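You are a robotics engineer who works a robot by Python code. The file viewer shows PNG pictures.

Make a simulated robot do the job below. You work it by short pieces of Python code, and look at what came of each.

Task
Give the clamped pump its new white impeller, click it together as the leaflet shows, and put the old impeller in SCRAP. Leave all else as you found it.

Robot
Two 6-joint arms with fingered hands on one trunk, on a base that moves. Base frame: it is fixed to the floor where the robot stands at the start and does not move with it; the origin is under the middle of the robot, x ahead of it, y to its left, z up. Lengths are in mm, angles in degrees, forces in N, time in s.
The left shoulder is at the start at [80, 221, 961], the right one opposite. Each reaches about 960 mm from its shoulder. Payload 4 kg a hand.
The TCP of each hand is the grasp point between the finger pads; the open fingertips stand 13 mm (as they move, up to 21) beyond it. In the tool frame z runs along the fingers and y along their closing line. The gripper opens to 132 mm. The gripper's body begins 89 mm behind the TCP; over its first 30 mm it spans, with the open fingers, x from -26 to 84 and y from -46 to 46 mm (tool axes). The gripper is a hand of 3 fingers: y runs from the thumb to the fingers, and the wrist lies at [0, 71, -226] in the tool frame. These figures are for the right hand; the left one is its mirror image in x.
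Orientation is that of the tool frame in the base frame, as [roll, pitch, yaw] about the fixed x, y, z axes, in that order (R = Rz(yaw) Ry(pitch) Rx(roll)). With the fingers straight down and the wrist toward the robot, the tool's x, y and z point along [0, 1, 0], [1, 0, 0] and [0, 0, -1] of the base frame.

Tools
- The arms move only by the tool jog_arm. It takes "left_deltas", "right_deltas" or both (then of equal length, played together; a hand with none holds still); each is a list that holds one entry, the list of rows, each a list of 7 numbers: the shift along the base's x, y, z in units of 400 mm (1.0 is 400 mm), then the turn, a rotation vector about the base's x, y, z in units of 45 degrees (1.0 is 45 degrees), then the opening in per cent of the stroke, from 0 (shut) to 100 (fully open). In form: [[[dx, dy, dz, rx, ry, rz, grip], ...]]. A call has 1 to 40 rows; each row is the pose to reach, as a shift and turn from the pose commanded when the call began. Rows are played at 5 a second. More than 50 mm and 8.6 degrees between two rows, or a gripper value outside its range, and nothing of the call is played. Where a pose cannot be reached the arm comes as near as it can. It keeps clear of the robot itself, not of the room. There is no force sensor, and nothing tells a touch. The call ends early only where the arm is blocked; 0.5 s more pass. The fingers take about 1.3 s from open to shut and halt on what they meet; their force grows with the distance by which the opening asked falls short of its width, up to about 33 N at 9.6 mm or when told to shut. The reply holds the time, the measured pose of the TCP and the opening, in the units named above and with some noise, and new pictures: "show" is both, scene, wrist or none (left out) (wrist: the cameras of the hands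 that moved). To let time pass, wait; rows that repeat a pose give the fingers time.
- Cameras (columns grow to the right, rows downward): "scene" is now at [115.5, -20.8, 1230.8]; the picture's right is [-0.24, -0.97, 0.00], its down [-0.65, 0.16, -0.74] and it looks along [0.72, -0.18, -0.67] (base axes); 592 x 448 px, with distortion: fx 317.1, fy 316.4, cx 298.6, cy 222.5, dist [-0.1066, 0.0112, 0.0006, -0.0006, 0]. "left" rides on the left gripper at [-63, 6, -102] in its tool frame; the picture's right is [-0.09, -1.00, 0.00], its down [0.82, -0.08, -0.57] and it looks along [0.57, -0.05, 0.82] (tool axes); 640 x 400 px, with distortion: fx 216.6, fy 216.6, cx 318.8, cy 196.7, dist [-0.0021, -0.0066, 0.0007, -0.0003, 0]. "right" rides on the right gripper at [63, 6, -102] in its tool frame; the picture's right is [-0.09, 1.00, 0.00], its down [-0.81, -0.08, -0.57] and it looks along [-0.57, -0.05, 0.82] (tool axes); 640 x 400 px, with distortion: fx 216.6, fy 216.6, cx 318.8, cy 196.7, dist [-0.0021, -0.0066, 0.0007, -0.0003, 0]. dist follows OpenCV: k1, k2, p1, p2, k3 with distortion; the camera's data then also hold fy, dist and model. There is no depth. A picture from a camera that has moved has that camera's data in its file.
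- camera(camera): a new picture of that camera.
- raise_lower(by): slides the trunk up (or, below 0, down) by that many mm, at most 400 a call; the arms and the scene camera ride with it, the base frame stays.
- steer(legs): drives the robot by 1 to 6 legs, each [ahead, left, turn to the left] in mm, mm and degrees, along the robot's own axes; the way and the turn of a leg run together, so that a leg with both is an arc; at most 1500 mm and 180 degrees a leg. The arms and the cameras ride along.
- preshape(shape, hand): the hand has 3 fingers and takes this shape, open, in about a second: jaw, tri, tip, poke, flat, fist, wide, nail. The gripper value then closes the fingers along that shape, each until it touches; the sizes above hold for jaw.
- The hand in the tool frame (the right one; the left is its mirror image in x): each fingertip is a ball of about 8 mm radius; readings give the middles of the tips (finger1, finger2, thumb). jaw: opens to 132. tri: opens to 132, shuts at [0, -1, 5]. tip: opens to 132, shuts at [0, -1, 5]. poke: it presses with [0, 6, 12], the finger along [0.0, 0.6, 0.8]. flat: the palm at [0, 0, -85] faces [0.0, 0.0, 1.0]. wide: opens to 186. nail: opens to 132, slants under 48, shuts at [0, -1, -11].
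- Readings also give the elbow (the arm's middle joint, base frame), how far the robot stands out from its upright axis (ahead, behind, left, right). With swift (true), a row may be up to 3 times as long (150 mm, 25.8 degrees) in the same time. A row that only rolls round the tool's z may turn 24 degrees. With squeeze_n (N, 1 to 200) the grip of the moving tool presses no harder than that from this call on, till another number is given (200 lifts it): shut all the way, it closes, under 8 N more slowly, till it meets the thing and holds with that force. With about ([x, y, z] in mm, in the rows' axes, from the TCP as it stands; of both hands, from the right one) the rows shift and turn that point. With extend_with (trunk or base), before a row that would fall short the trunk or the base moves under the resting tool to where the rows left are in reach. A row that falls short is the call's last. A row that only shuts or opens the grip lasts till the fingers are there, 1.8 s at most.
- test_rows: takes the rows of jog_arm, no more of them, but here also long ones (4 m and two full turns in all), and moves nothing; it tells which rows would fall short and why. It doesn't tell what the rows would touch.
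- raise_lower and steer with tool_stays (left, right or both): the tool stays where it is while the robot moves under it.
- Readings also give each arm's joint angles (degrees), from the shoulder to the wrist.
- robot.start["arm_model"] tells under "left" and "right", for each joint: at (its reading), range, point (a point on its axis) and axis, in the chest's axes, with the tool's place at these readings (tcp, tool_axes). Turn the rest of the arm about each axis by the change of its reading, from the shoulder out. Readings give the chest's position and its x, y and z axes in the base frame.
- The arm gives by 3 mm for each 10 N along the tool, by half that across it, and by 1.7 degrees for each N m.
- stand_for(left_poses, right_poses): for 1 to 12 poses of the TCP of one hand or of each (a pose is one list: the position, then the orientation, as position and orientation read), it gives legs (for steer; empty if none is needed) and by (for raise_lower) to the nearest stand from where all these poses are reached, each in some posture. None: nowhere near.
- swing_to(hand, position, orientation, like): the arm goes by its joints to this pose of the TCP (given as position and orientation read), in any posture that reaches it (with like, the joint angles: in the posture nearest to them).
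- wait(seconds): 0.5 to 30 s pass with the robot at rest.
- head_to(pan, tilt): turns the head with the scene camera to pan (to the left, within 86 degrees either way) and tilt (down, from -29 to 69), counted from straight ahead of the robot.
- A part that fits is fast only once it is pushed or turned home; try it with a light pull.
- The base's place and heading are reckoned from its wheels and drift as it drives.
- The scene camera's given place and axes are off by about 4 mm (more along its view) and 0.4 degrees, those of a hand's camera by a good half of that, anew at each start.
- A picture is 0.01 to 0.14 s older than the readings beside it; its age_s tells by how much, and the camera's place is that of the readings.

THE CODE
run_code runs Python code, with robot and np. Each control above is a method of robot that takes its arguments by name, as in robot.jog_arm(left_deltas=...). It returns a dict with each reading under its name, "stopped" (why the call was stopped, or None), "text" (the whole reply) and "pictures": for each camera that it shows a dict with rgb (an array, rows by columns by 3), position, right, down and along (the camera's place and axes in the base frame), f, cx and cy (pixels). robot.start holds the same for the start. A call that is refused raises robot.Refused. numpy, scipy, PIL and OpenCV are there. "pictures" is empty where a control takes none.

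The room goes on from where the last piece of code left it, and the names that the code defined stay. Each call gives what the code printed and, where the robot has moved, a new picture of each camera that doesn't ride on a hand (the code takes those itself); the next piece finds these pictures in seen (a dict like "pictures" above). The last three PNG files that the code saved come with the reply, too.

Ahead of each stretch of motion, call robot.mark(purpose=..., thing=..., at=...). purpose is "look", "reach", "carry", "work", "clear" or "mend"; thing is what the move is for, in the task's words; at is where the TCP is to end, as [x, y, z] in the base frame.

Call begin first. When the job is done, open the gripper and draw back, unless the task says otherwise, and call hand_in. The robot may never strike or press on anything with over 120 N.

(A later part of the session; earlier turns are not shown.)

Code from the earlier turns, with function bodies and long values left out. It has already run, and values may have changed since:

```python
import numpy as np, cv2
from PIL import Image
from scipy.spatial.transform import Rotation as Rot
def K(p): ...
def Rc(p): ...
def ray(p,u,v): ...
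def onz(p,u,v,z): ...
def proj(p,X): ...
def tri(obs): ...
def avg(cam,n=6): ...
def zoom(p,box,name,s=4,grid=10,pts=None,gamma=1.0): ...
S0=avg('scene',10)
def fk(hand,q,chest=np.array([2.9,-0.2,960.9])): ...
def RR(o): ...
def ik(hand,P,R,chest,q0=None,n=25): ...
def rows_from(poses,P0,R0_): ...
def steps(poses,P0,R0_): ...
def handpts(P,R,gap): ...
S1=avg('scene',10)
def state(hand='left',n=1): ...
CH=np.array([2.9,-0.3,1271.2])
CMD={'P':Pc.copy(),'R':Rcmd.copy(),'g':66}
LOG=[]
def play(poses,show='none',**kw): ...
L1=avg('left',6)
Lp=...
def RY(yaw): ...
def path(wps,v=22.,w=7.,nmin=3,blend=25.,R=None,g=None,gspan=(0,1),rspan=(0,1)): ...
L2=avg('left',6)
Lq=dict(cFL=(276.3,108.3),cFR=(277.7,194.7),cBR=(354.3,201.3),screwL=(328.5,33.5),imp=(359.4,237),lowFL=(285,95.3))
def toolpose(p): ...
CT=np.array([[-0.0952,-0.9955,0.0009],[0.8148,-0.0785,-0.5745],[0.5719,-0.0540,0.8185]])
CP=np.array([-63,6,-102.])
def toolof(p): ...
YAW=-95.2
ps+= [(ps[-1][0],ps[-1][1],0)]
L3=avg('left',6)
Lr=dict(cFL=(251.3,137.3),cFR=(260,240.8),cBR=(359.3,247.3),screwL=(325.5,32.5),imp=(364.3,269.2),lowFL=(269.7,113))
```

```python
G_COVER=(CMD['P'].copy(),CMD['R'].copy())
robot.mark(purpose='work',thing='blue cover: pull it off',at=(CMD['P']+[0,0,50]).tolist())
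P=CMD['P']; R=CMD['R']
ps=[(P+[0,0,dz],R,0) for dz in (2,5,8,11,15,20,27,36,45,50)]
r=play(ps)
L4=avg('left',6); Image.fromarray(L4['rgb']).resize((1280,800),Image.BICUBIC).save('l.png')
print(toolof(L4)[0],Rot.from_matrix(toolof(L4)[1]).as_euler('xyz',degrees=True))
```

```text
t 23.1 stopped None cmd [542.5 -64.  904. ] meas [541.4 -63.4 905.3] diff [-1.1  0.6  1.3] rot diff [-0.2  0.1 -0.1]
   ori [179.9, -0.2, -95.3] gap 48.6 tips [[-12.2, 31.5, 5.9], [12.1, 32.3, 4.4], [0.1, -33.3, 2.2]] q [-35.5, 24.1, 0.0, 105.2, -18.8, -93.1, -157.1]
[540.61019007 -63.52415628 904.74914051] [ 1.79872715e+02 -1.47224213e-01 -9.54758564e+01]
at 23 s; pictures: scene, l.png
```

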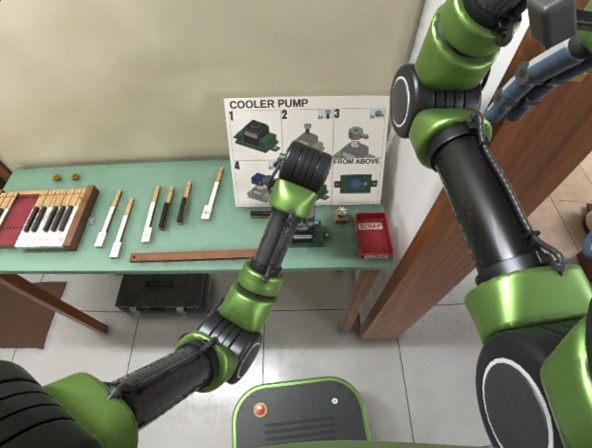

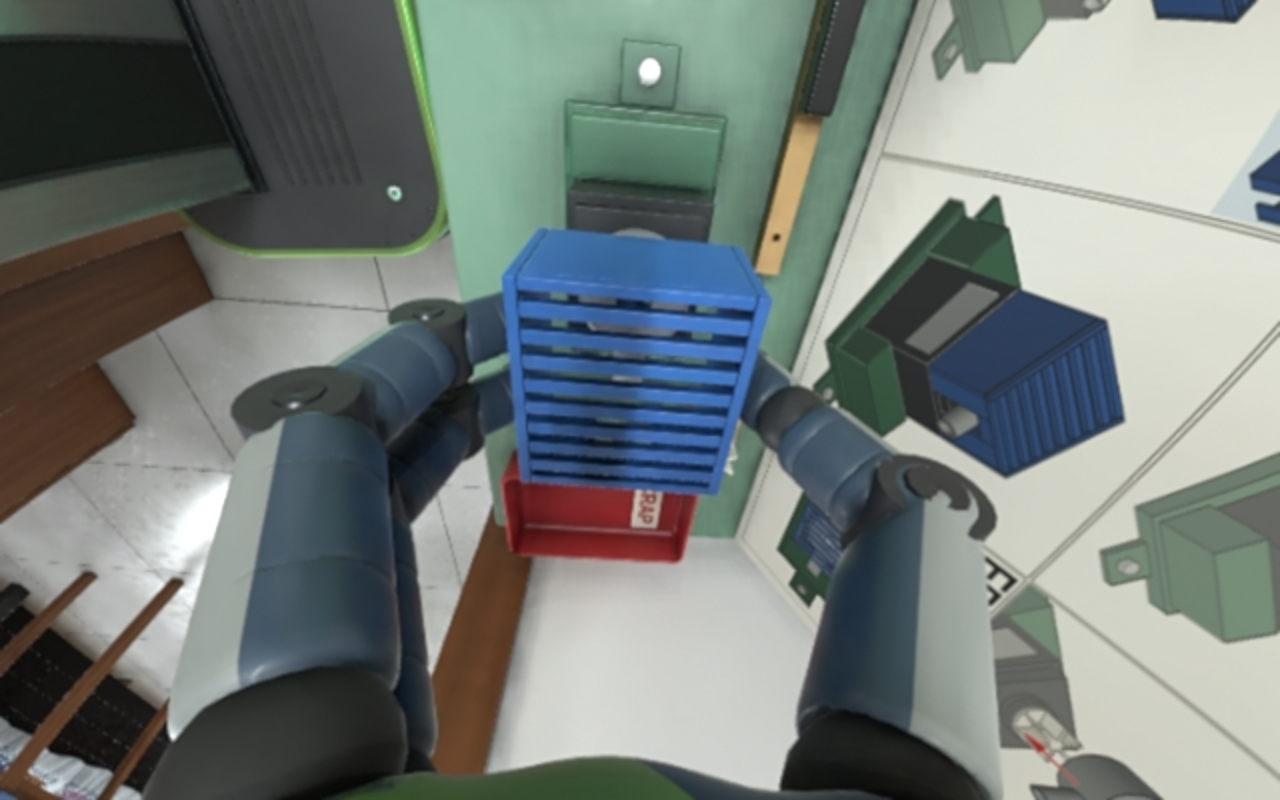

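```python
print('leaf top',tri([(S0,154,82),(S1,225.5,97.5)]))
print('stick',[onz(S1,*uv,786).round(0) for uv in [(263.5,248.5),(230,249.5),(200,250.5)]])
print('wkey',[onz(S1,*uv,785).round(0) for uv in [(202,218),(208,218),(212,203),(223,166)]])
print('bkey',[onz(S1,*uv,778).round(0) for uv in [(178,223),(184,223),(250.5,217.5)]])
qq=LOG[-1]['left_joint angles']
for P,yaw in (([584,150,794],-83),([584,150,850],-83),([565,72,790],-90),([565,72,870],-90)):
    print(ik('left',np.array(P),RY(yaw),CH,q0=qq))
ps=path([[584,150,880],[584,150,803]],R=RY(-83),blend=60,rspan=(0,.7),v=26)
print(len(ps)); print(np.array([p[0] for p in ps]).round(0))
print(robot.test_rows(left_deltas=[rows_from(ps,CMD['P'],CMD['R'])])['text'])
```

```text
leaf top (array([ 809.5897145 ,  105.1585557 , 1033.46975224]), [array([ 0.6, -0.2]), array([-0.5,  0.1])])
stick [array([503.,  43., 786.]), array([509., 131., 786.]), array([514., 210., 786.])]
wkey [array([618., 211., 785.]), array([617., 194., 785.]), array([668., 185., 785.]), array([811., 157., 785.])]
bkey [array([613., 281., 778.]), array([612., 264., 778.]), array([610.,  75., 778.])]
[array([ -10.39270947,   11.6377397 ,    0.        ,  102.72691934,
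        -11.40720065,  -76.10451761, -163.72419995])]
[array([ -10.39115732,   14.9157191 ,    0.        ,  108.27672228,
        -11.11464005,  -84.76286314, -165.47223519])]
[array([ -19.79450955,   11.33858015,    0.        ,  102.43507305,
        -12.93474643,  -75.98778894, -161.37827624])]
[array([ -19.78752925,   16.27820688,    0.        ,  110.08941533,
        -12.54431924,  -88.2730299 , -164.18271773])]
14
[[545. -52. 903.]
 [548. -37. 901.]
 [551. -19. 899.]
 [555.   1. 897.]
 [559.  23. 894.]
 [564.  47. 892.]
 [569.  71. 889.]
 [573.  95. 886.]
 [578. 117. 880.]
 [581. 135. 866.]
 [583. 146. 848.]
 [584. 150. 830.]
 [584. 150. 815.]
 [584. 150. 803.]]
every row is in reach
left fingertips at the last pose, as now bent (base frame): [[549.0, 158.0, 798.0], [552.0, 134.0, 798.0], [615.0, 154.0, 800.0]]
at 23 s; pictures: scene
```

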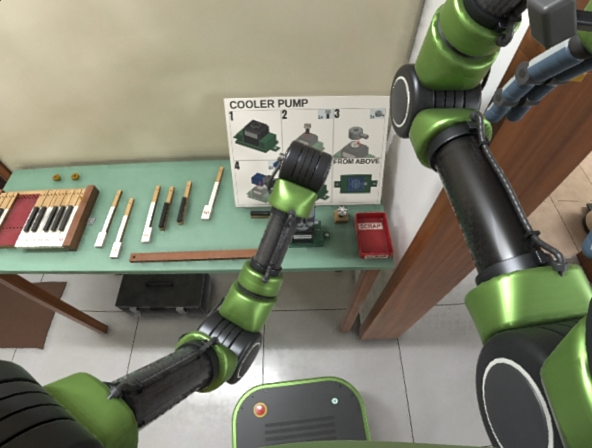

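```python
robot.mark(purpose='carry',thing='blue cover, to a free spot on the table',at=[575,150,794])
ps=path([[575,150,885],[575,150,801]],R=RY(-83),blend=60,rspan=(0,.7),v=28)
ps+=[(np.array([575,150,z]),RY(-83),0) for z in (796.5,794)]
r=play(ps)
L5=avg('left',6); Image.fromarray(L5['rgb']).resize((1280,800),Image.BICUBIC).save('l.png')
print(toolof(L5)[0],Rot.from_matrix(toolof(L5)[1]).as_euler('xyz',degrees=True))
S2=avg('scene',8); zoom(S2,(190,170,400,280),'z1.png',6)
```

```text
t 26.4 stopped None cmd [575 150 794] meas [571.8 152.  797. ] diff [-3.2  2.   3. ] rot diff [-0.1  0.2 -0.2]
   ori [179.8, -0.1, -83.2] gap 48.6 tips [[-12.2, 31.5, 5.9], [12.1, 32.3, 4.4], [0.1, -33.3, 2.2]] q [-10.4, 10.2, 0.0, 105.6, -11.1, -77.4, -164.1]
[572.67646988 151.93256929 797.71211758] [179.82934034  -0.20814181 -83.27629322]
at 26 s; pictures: scene, l.png, z1.png
```

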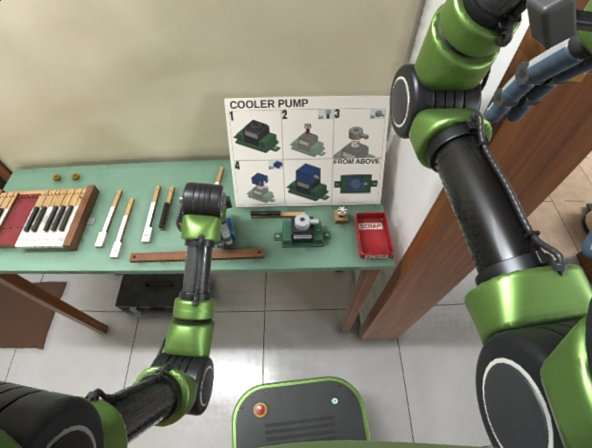

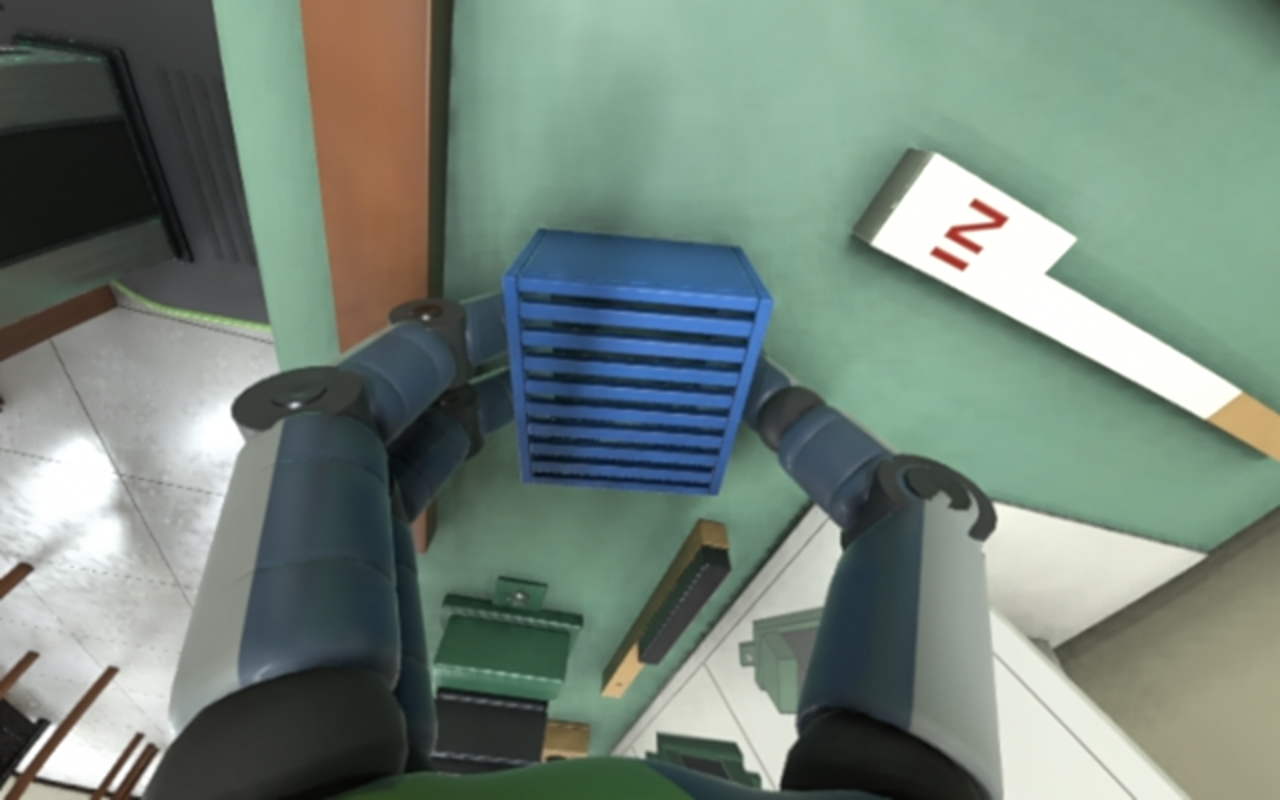

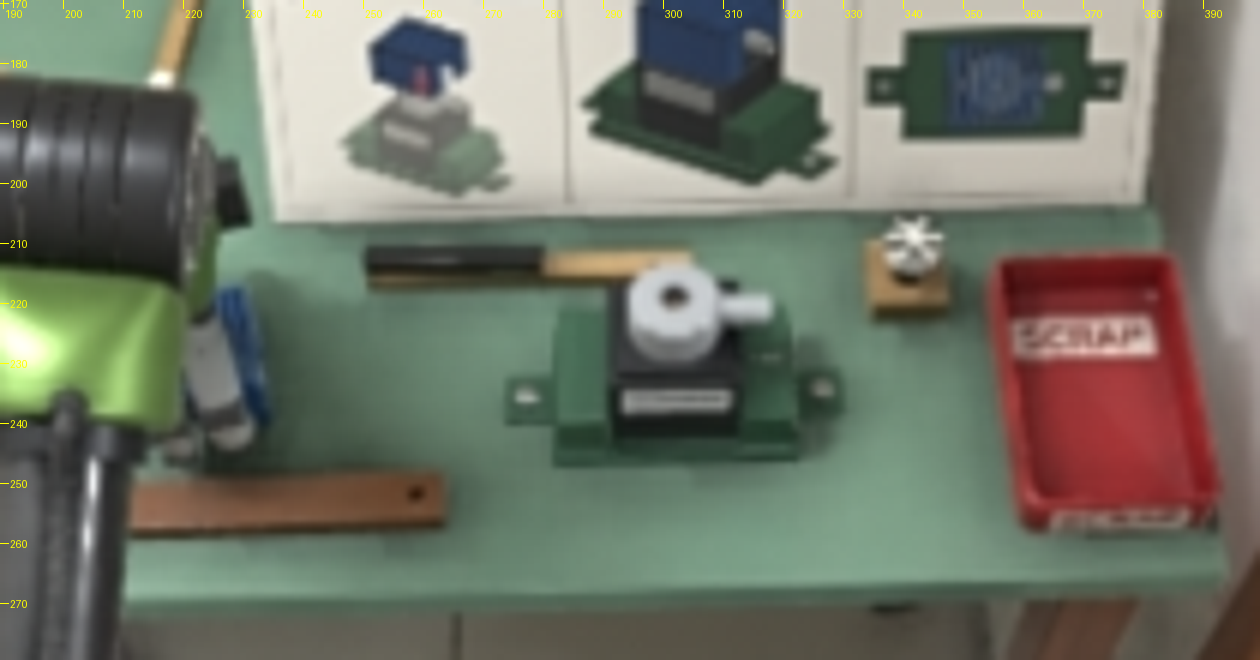

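```python
robot.mark(purpose='clear',thing='blue cover',at=[574,151,830])
P=np.array([574,151,797.]); R=RY(-83)
r=play([(P,R,0),(P,R,53)])
L5b=avg('left',4); print(toolof(L5b)[0])
PARK_COVER=(CMD['P'].copy(),CMD['R'].copy())
robot.mark(purpose='reach',thing='grey impeller housing',at=[541.5,-62,885])
ps=path([[574,151,880],[545,-20,897],[541.5,-62,885]],R=RY(-95.2),blend=[45,30],rspan=(.25,.95),v=28,g=48,gspan=(.3,.8))
r=play(ps)
L6=avg('left',6); Image.fromarray(L6['rgb']).resize((1280,800),Image.BICUBIC).save('l.png')
print(toolof(L6)[0],Rot.from_matrix(toolof(L6)[1]).as_euler('xyz',degrees=True))
zoom(L6,(250,80,400,260),'z1.png',6)
```

```text
t 27.6 stopped None cmd [574. 151. 797.] meas [572.2 152.2 796.7] diff [-1.8  1.2 -0.3] rot diff [-0.1  0.2 -0.2]
   ori [179.8, -0.1, -83.2] gap 68.8 tips [[-11.8, 43.3, 5.1], [11.1, 42.0, 5.4], [-0.1, -44.5, 3.6]] q [-10.3, 10.0, 0.0, 106.0, -11.0, -77.5, -164.2]
[570.83696116 153.28818017 798.32487012]
t 30.8 stopped None cmd [541.5 -62.  885. ] meas [540.2 -61.3 885.6] diff [-1.3  0.7  0.6] rot diff [-0.2  0.2 -0. ]
   ori [179.8, -0.2, -95.2] gap 63.7 tips [[-12.4, 40.3, 4.8], [12.0, 39.5, 5.2], [0.1, -40.6, 4.6]] q [-35.4, 22.3, 0.0, 104.4, -18.7, -90.6, -156.0]
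[539.09313247 -61.11521861 885.73089725] [179.86525945  -0.31213746 -95.27464439]
at 31 s; pictures: scene, l.png, z1.png
```

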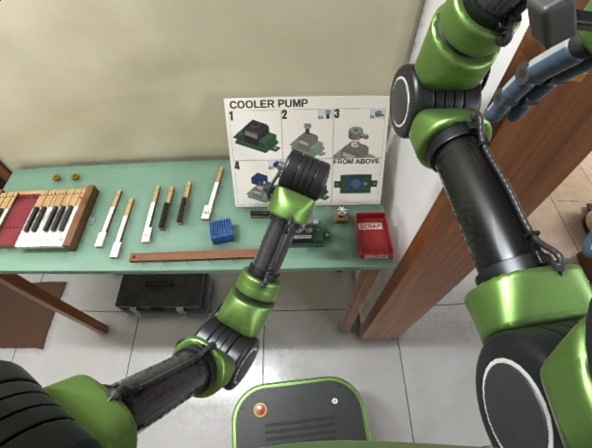

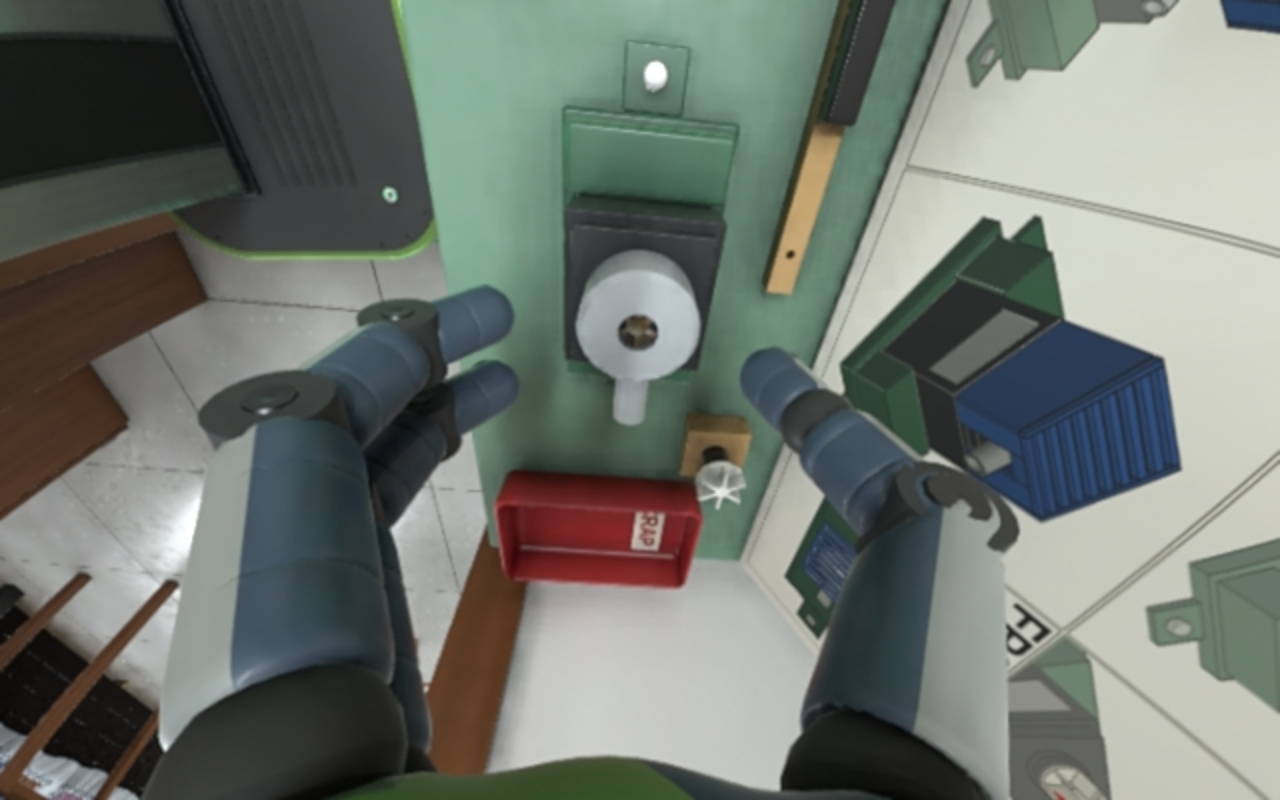

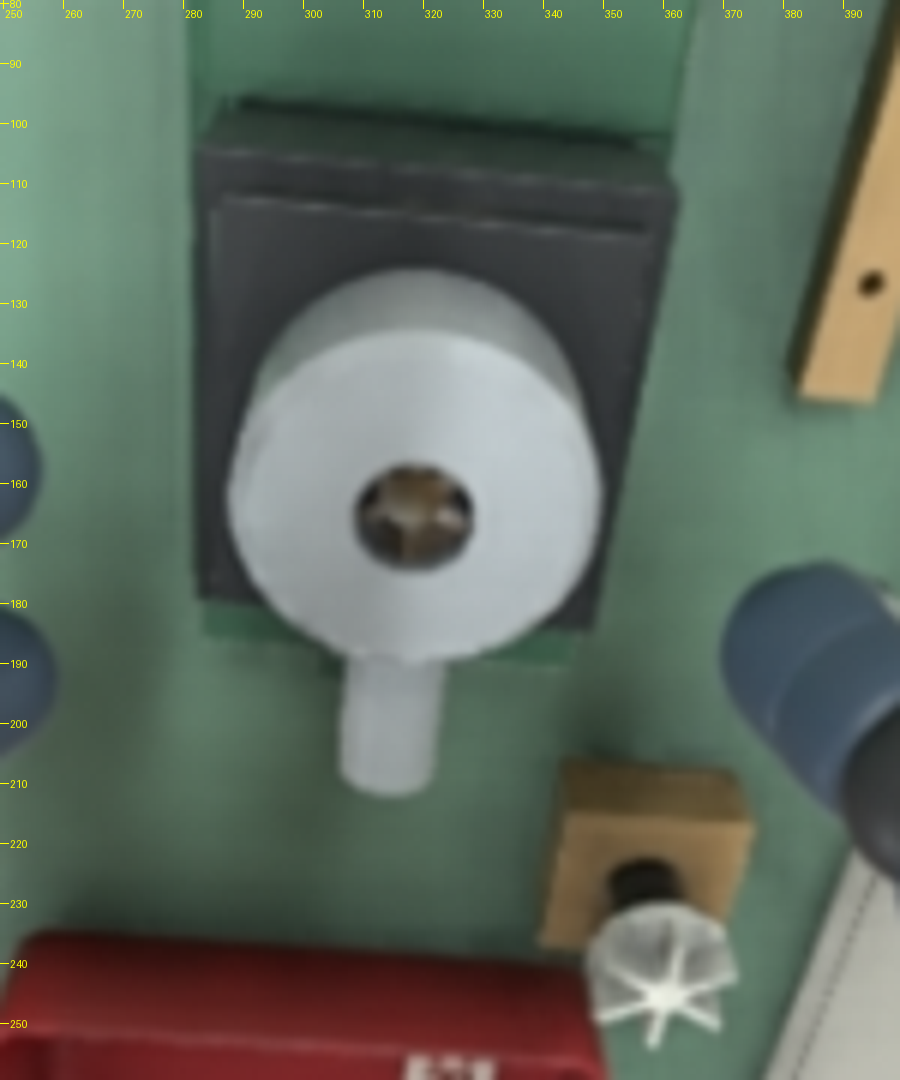

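```python
print(tri([(S2,301.8,218.6),(L6,318.5,165.6)]))
def circfit(p,uvs,z):
    X=np.array([onz(p,u,v,z)[:2] for u,v in uvs]); A=np.c_[2*X,np.ones(len(X))]; s=np.linalg.lstsq(A,(X**2).sum(1),rcond=None)[0]
    rad=np.sqrt(s[2]+s[0]**2+s[1]**2); return s[:2].round(1),round(rad,1),(np.linalg.norm(X-s[:2],axis=1)-rad).round(1)
for z in (852,856,860,864): print(z,circfit(L6,[(287.3,162),(349.7,162),(318,134.2),(300,139.7),(338,140.3),(297,182.5),(337,184),(320,189.7)],z))
for z in (834,837,840): print(z,onz(L6,318,124.2,z).round(1),[onz(L6,*uv,z).round(1) for uv in [(285.3,111.5),(358,118.3)]])
for z in (832,834): 
    c=np.array([onz(L6,*uv,z) for uv in [(282,103.3),(363,110.7),(348.3,184.7),(282,179.3)]]); print(z,c.round(1).tolist(),c.mean(0).round(1))
print(proj(L6,[[545.1,6.4,783.1],[608.9,-60,786.5],[584.5,-176.9,824.4]]))
```

```text
(array([538.33919831, -62.09404924, 859.76777348]), [array([ 0.2, -0.2]), array([-0.6, -1.1])])
852 (array([538.6, -65.8]), np.float64(21.4), array([ 0.1,  0.3, -0.1, -0.2,  0.1,  0.2, -0.2, -0.2]))
856 (array([538.6, -63.8]), np.float64(20.7), array([ 0.1,  0.3, -0.1, -0.2,  0.1,  0.2, -0.2, -0.2]))
860 (array([538.6, -61.8]), np.float64(20.1), array([ 0.1,  0.3, -0.1, -0.1,  0.1,  0.2, -0.2, -0.2]))
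864 (array([538.7, -59.7]), np.float64(19.5), array([ 0.1,  0.3, -0.1, -0.1,  0.1,  0.2, -0.2, -0.2]))
834 [538.2 -43.7 834. ] [array([516. , -35.2, 834. ]), array([565.9, -39.5, 834. ])]
837 [538.2 -42.8 837. ] [array([516.4, -34.5, 837. ]), array([565.3, -38.7, 837. ])]
840 [538.3 -41.9 840. ] [array([516.9, -33.8, 840. ]), array([564.8, -37.9, 840. ])]
832 [[513.9, -30.4, 832.0], [569.1, -35.0, 832.0], [563.9, -95.0, 832.0], [508.3, -90.0, 832.0]] [538.8 -62.6 832. ]
834 [[514.2, -30.0, 834.0], [568.7, -34.5, 834.0], [563.6, -93.7, 834.0], [508.7, -88.8, 834.0]] [538.8 -61.8 834. ]
[[327.51030625  37.79808167]
 [394.7248959  126.68630862]
 [360.23716673 244.60138172]]
at 31 s; pictures: none, as the robot has not moved
```

```python
robot.mark(purpose='reach',thing='grey impeller housing',at=[543.6,-63,855])
ps=path([[543.6,-63,855]],R=RY(-95.2),v=13,g=44)
ps+= [(ps[-1][0],ps[-1][1],0)]
r=play(ps)
L7=avg('left',6); Image.fromarray(L7['rgb']).resize((1280,800),Image.BICUBIC).save('l.png')
print(toolof(L7)[0],Rot.from_matrix(toolof(L7)[1]).as_euler('xyz',degrees=True))
G_HOUS=(CMD['P'].copy(),CMD['R'].copy())
```

```text
t 33.4 stopped None cmd [543.6 -63.  855. ] meas [541.3 -62.6 854.5] diff [-2.3  0.4 -0.5] rot diff [-0.2  0.5 -0.1]
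   ori [179.5, -0.2, -95.3] gap 31.1 tips [[-11.8, 24.1, 5.7], [11.8, 24.0, 6.6], [0.1, -24.1, 2.5]] q [-35.2, 20.6, 0.0, 101.4, -18.4, -86.4, -154.9]
[540.72691149 -62.57221157 856.44687742] [179.46655929  -0.27027542 -95.51402634]
at 33 s; pictures: scene, l.png
```

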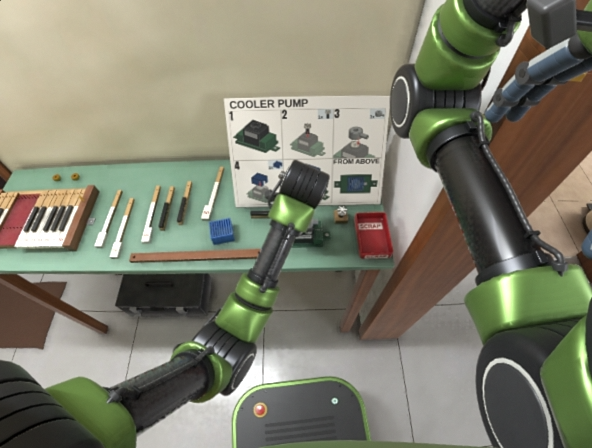

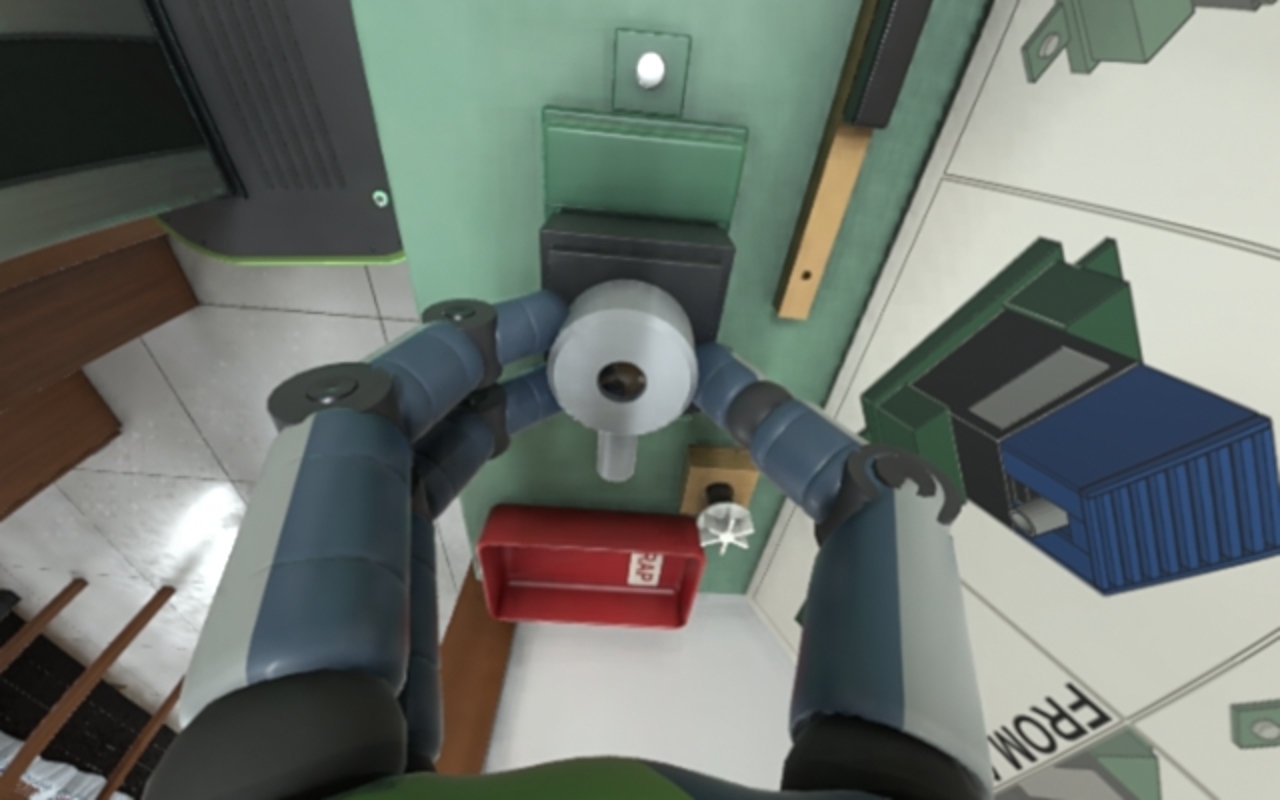

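```python
robot.mark(purpose='work',thing='grey impeller housing: pull it off',at=(CMD['P']+[0,0,42]).tolist())
P=CMD['P']; R=CMD['R']
ps=[(P+[0,0,dz],R,0) for dz in (2,5,8,11,15,20,27,36,42)]
r=play(ps)
L8=avg('left',6); Image.fromarray(L8['rgb']).resize((1280,800),Image.BICUBIC).save('l.png')
print(toolof(L8)[0],Rot.from_matrix(toolof(L8)[1]).as_euler('xyz',degrees=True))
```

```text
t 35.8 stopped None cmd [543.6 -63.  897. ] meas [541.6 -62.6 897.1] diff [-2.   0.4  0.1] rot diff [-0.1  0.2 -0. ]
   ori [179.8, -0.1, -95.2] gap 31.0 tips [[-11.9, 25.2, 5.0], [12.1, 22.4, 4.9], [0.9, -22.3, 3.5]] q [-35.3, 23.6, 0.0, 104.7, -18.6, -92.1, -156.6]
[541.59863512 -63.55031686 899.39033206] [179.83556292  -0.27823026 -95.31722485]
at 36 s; pictures: scene, l.png
```

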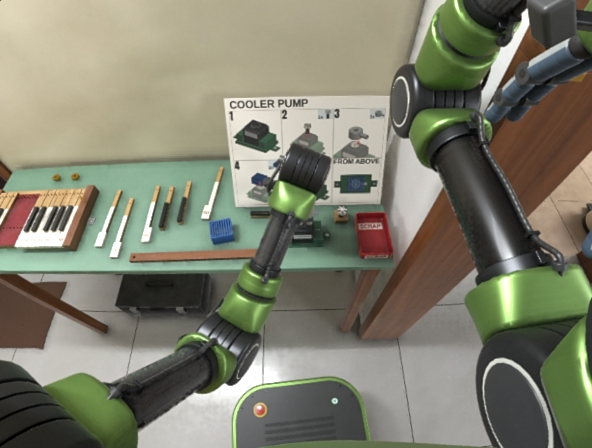

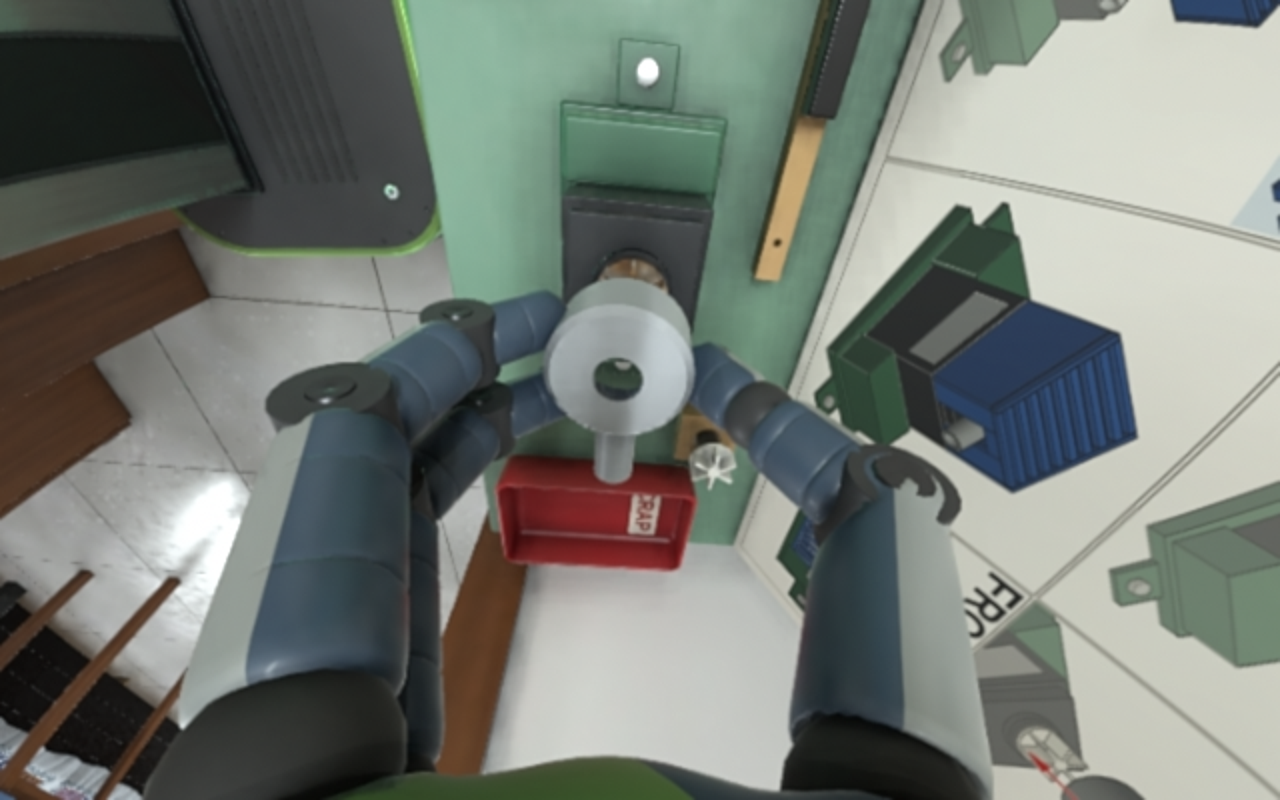

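```python
robot.mark(purpose='carry',thing='grey impeller housing, to a free spot on the table',at=[558,76,794.5])
ps=path([[558,76,880],[558,76,801]],R=RY(-92),blend=50,rspan=(0,.7),v=26)
ps+=[(np.array([558,76,z]),RY(-92),0) for z in (796.5,794.5)]
r=play(ps)
L9=avg('left',6); Image.fromarray(L9['rgb']).resize((1280,800),Image.BICUBIC).save('l.png')
print(toolof(L9)[0],Rot.from_matrix(toolof(L9)[1]).as_euler('xyz',degrees=True))
S3=avg('scene',8); zoom(S3,(260,190,360,260),'z1.png',10)
```

```text
t 38.6 stopped None cmd [558.   76.  794.5] meas [555.9  77.9 794.7] diff [-2.1  1.9  0.2] rot diff [-0.1  0.3 -0. ]
   ori [179.7, -0.1, -92.0] gap 30.7 tips [[-12.3, 23.9, 4.8], [11.9, 20.8, 4.1], [0.1, -22.7, 4.4]] q [-19.3, 10.1, 0.0, 105.5, -11.2, -77.2, -164.1]
[555.9268857   76.2368231  795.54399526] [ 1.79862098e+02 -5.28371939e-02 -9.21106272e+01]
at 39 s; pictures: scene, l.png, z1.png
```

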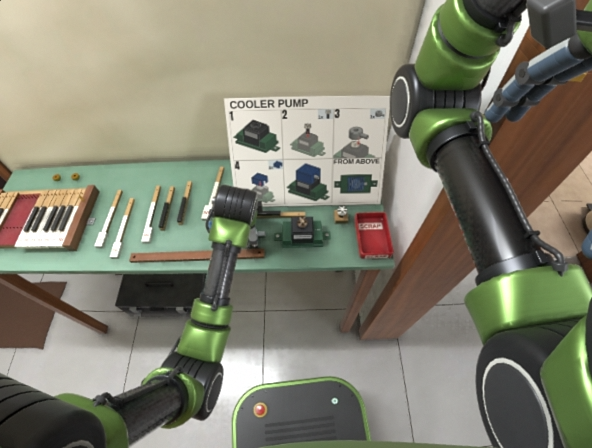

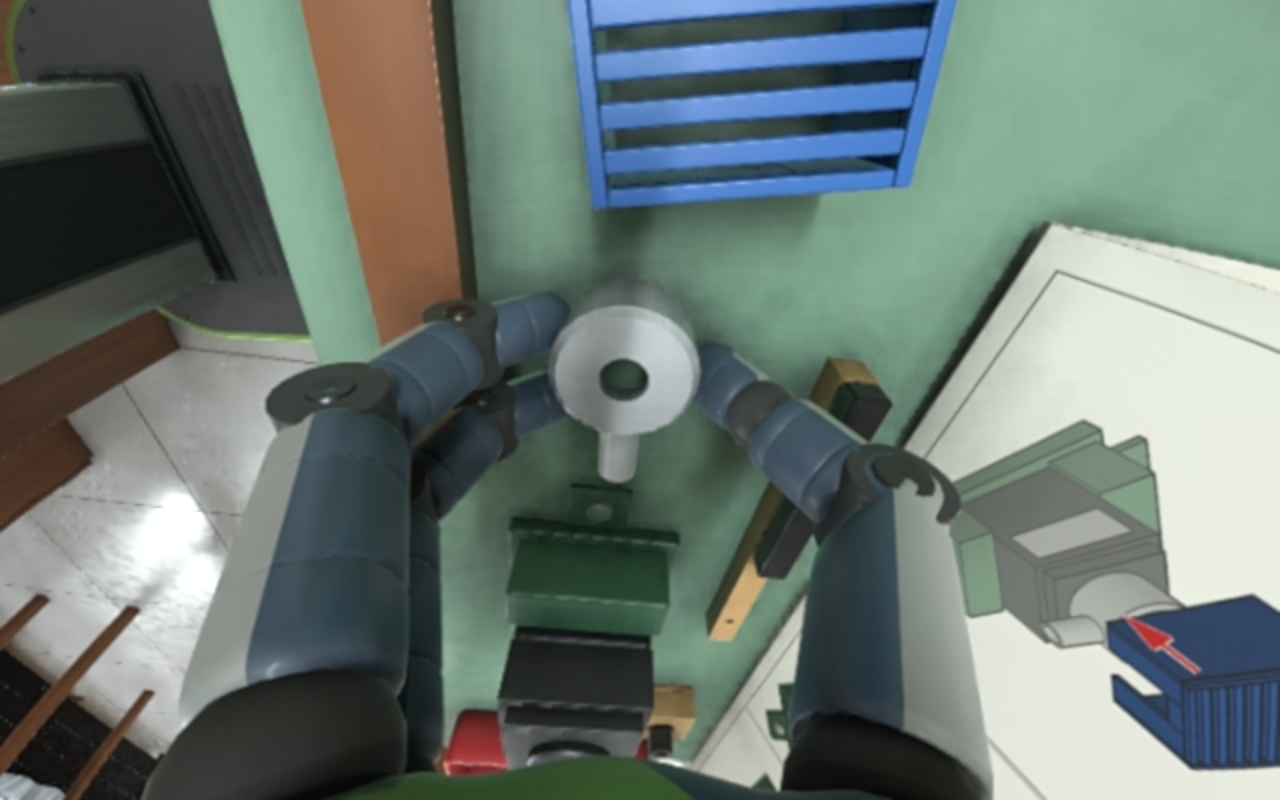

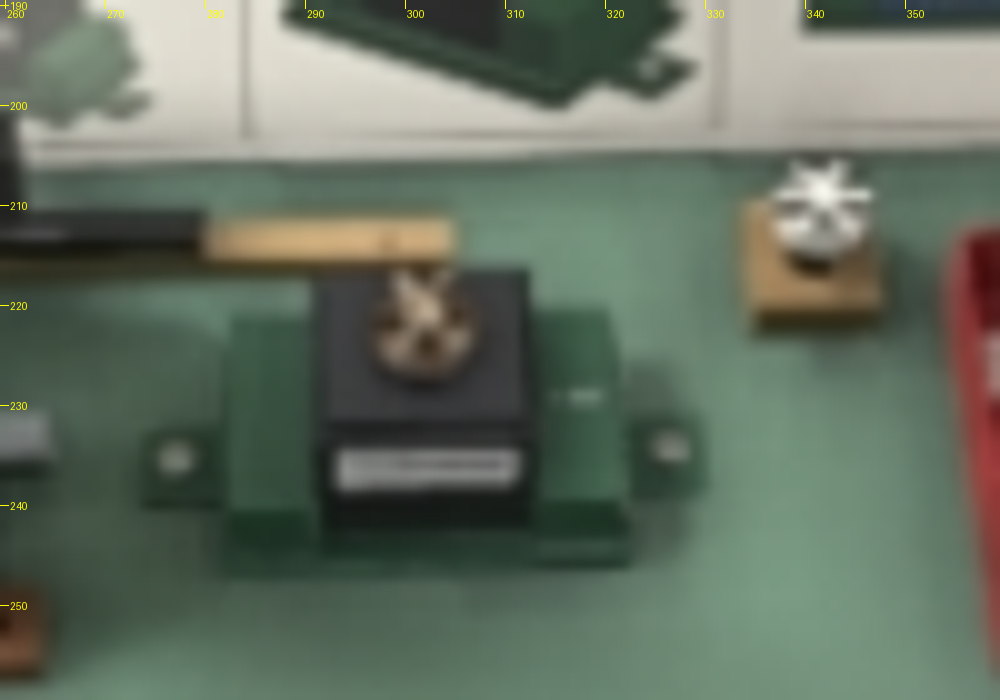

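```python
P=np.array([558,76,793.8]); R=RY(-92)
robot.mark(purpose='clear',thing='grey impeller housing',at=[558,76,820])
r=play([(P,R,0),(P,R,40)])
PARK_HOUS=(CMD['P'].copy(),CMD['R'].copy())
L9b=avg('left',4); print(toolof(L9b)[0])
robot.mark(purpose='reach',thing='old impeller',at=[543,-63,882])
ps=path([[558,76,870],[546,-30,890],[543,-63,882]],R=RY(-95.2),blend=[40,25],rspan=(.25,.95),v=26,g=36,gspan=(.3,.8))
r=play(ps)
L10=avg('left',8); Image.fromarray(L10['rgb']).resize((1280,800),Image.BICUBIC).save('l.png')
print(toolof(L10)[0],Rot.from_matrix(toolof(L10)[1]).as_euler('xyz',degrees=True))
zoom(L10,(270,100,390,270),'z1.png',7,gamma=.8)
Image.fromarray(L9b['rgb']).save('l9.png')
```

```text
t 40.3 stopped None cmd [558.   76.  793.8] meas [558.3  76.9 793.6] diff [ 0.3  0.9 -0.2] rot diff [-0.1  0.3 -0. ]
   ori [179.7, -0.1, -92.0] gap 45.4 tips [[-11.8, 32.2, 5.3], [12.3, 28.5, 4.3], [0.0, -29.5, 2.8]] q [-19.3, 10.2, 0.0, 105.3, -11.2, -77.1, -164.1]
[556.73296217  76.61270471 794.71802426]
t 43.1 stopped None cmd [543. -63. 882.] meas [542.  -62.7 882.2] diff [-1.   0.3  0.2] rot diff [0.1 0.3 0.1]
   ori [179.7, 0.1, -95.1] gap 47.6 tips [[-12.0, 31.4, 4.5], [11.8, 31.5, 4.6], [0.3, -33.3, 4.1]] q [-35.3, 22.5, 0.0, 103.5, -18.9, -90.2, -156.1]
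[542.07754781 -62.09381333 882.24394687] [ 1.79727179e+02  2.60562308e-02 -9.52982445e+01]
at 43 s; pictures: scene, l.png, z1.png, l9.png
```

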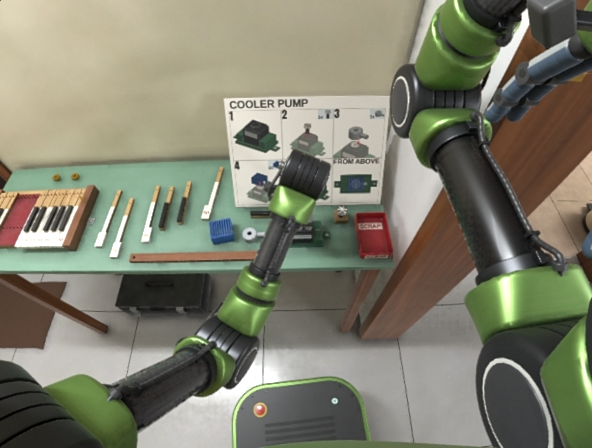

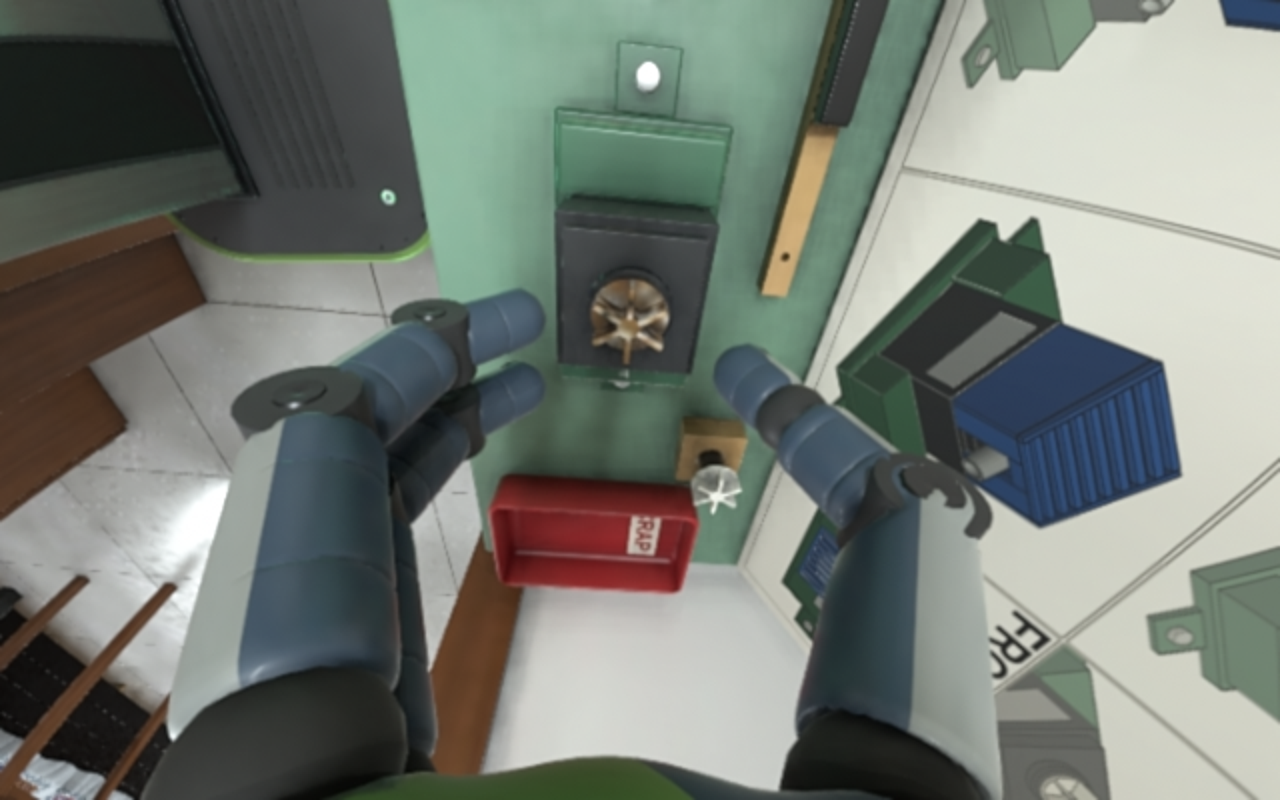

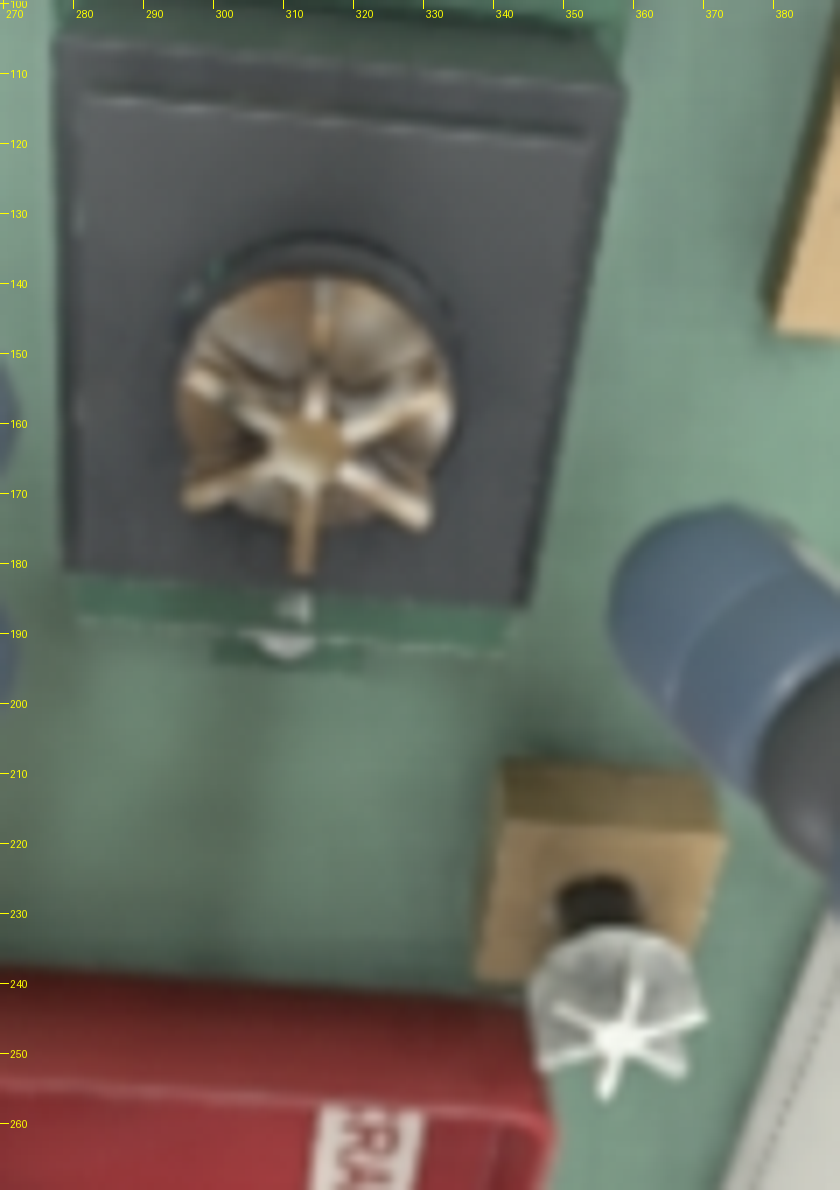

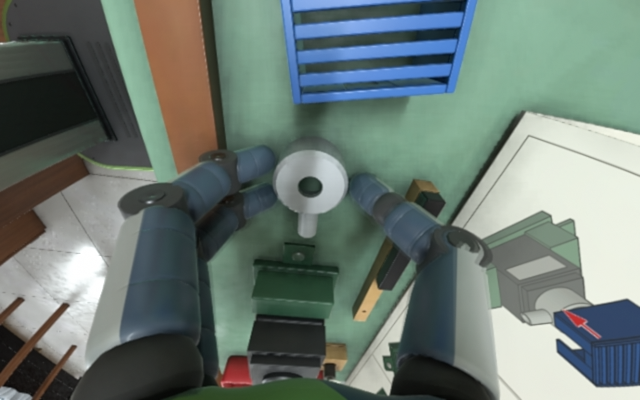

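```python
c=np.array([onz(L10,*uv,833.5) for uv in [(277.3,105.3),(359,112),(345,186.3),(278.3,181)]]); print(c.round(1).tolist(),c.mean(0).round(1))
for z in (850,853,856,859): 
    print('vanes',z,circfit(L10,[(312.3,181.5),(330.8,174.3),(295.7,171.3),(333,156),(296.3,153)],z),onz(L10,314,163.3,z).round(1))
for z in (840,843,846): print('disc',z,circfit(L10,[(314,138.7),(300,144),(294.8,157),(334.3,158),(329,145),(306,173.5),(320,174.3)],z))
for z in (837,839): print('boss',z,onz(L10,314,132.3,z).round(1))
zoom(L9,(250,300,380,400),'z1.png',8,gamma=.7)
zoom(L10,(325,200,385,265),'z2.png',14)
```

```text
[[514.4, -31.3, 833.5], [568.5, -35.3, 833.5], [563.4, -93.9, 833.5], [509.0, -89.2, 833.5]] [538.8 -62.5 833.5]
vanes 850 (array([538.6, -65.6]), np.float64(14.1), array([-0.1,  0.1, -0. , -0.1,  0. ])) [538.6 -65.1 850. ]
vanes 853 (array([538.7, -64.1]), np.float64(13.8), array([-0.1,  0.1, -0. , -0.1,  0. ])) [538.6 -63.6 853. ]
vanes 856 (array([538.8, -62.6]), np.float64(13.5), array([-0.1,  0.1, -0. , -0.1,  0. ])) [538.7 -62.2 856. ]
vanes 859 (array([538.8, -61.1]), np.float64(13.2), array([-0.1,  0.1, -0. , -0.1,  0. ])) [538.8 -60.7 859. ]
disc 840 (array([538.6, -65.7]), np.float64(14.3), array([-0. ,  0.1, -0.1,  0.1, -0.1,  0.1, -0.1]))
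disc 843 (array([538.7, -64.3]), np.float64(14.0), array([-0. ,  0.1, -0.1,  0.1, -0.1,  0.1, -0.1]))
disc 846 (array([538.8, -62.9]), np.float64(13.7), array([-0. ,  0.1, -0.1,  0.1, -0.1,  0.1, -0.1]))
boss 837 [538.4 -48.  837. ]
boss 839 [538.5 -47.4 839. ]
at 43 s; pictures: z1.png, z2.png
```

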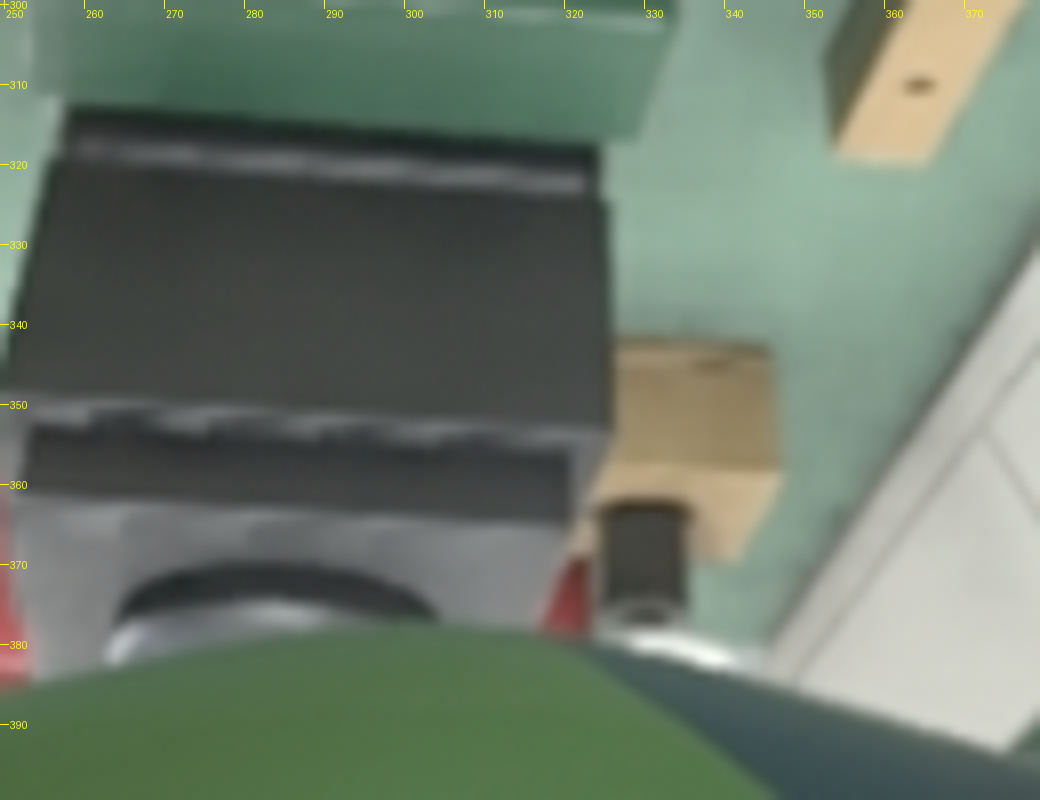

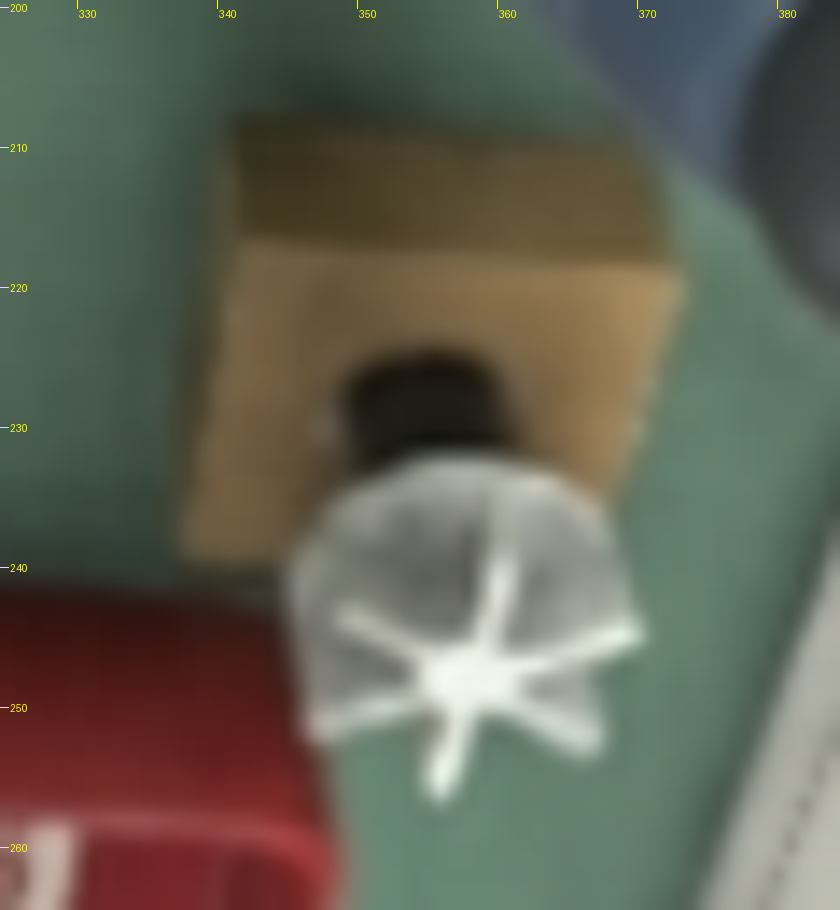

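```python
def intool(p,u,v,zt):
    Pt,Rt=toolof(p); o,d=ray(p,u,v); o=Rt.T@(o-Pt); d=Rt.T@d; return o+d*(zt-o[2])/d[2]
print('f1',intool(L10,272.5,158,4.5).round(1),'f2',intool(L10,272.3,192,4.5).round(1),'th',intool(L10,356.8,186,4.2).round(1))
for p,uv in ((L7,(311.2,190.3)),(L8,(309.3,189)),(L9,(312,189.3))): print('housing hole',intool(p,*uv,-5).round(1))
Pt,Rt=toolof(L10); print('old imp in tool',(Rt.T@(np.array([538.8,-62.4,856])-Pt)).round(1))
zoom(L10,(230,135,400,215),'z1.png',7)
```

```text
f1 [-11.4  26.    4.5] f2 [10.7 26.7  4.5] th [  1.6 -22.2   4.2]
housing hole [ 1.   4.1 -5. ]
housing hole [ 0.3  5.1 -5. ]
housing hole [ 0.3  3.7 -5. ]
old imp in tool [ 0.6  3.1 26.3]
at 43 s; pictures: z1.png
```

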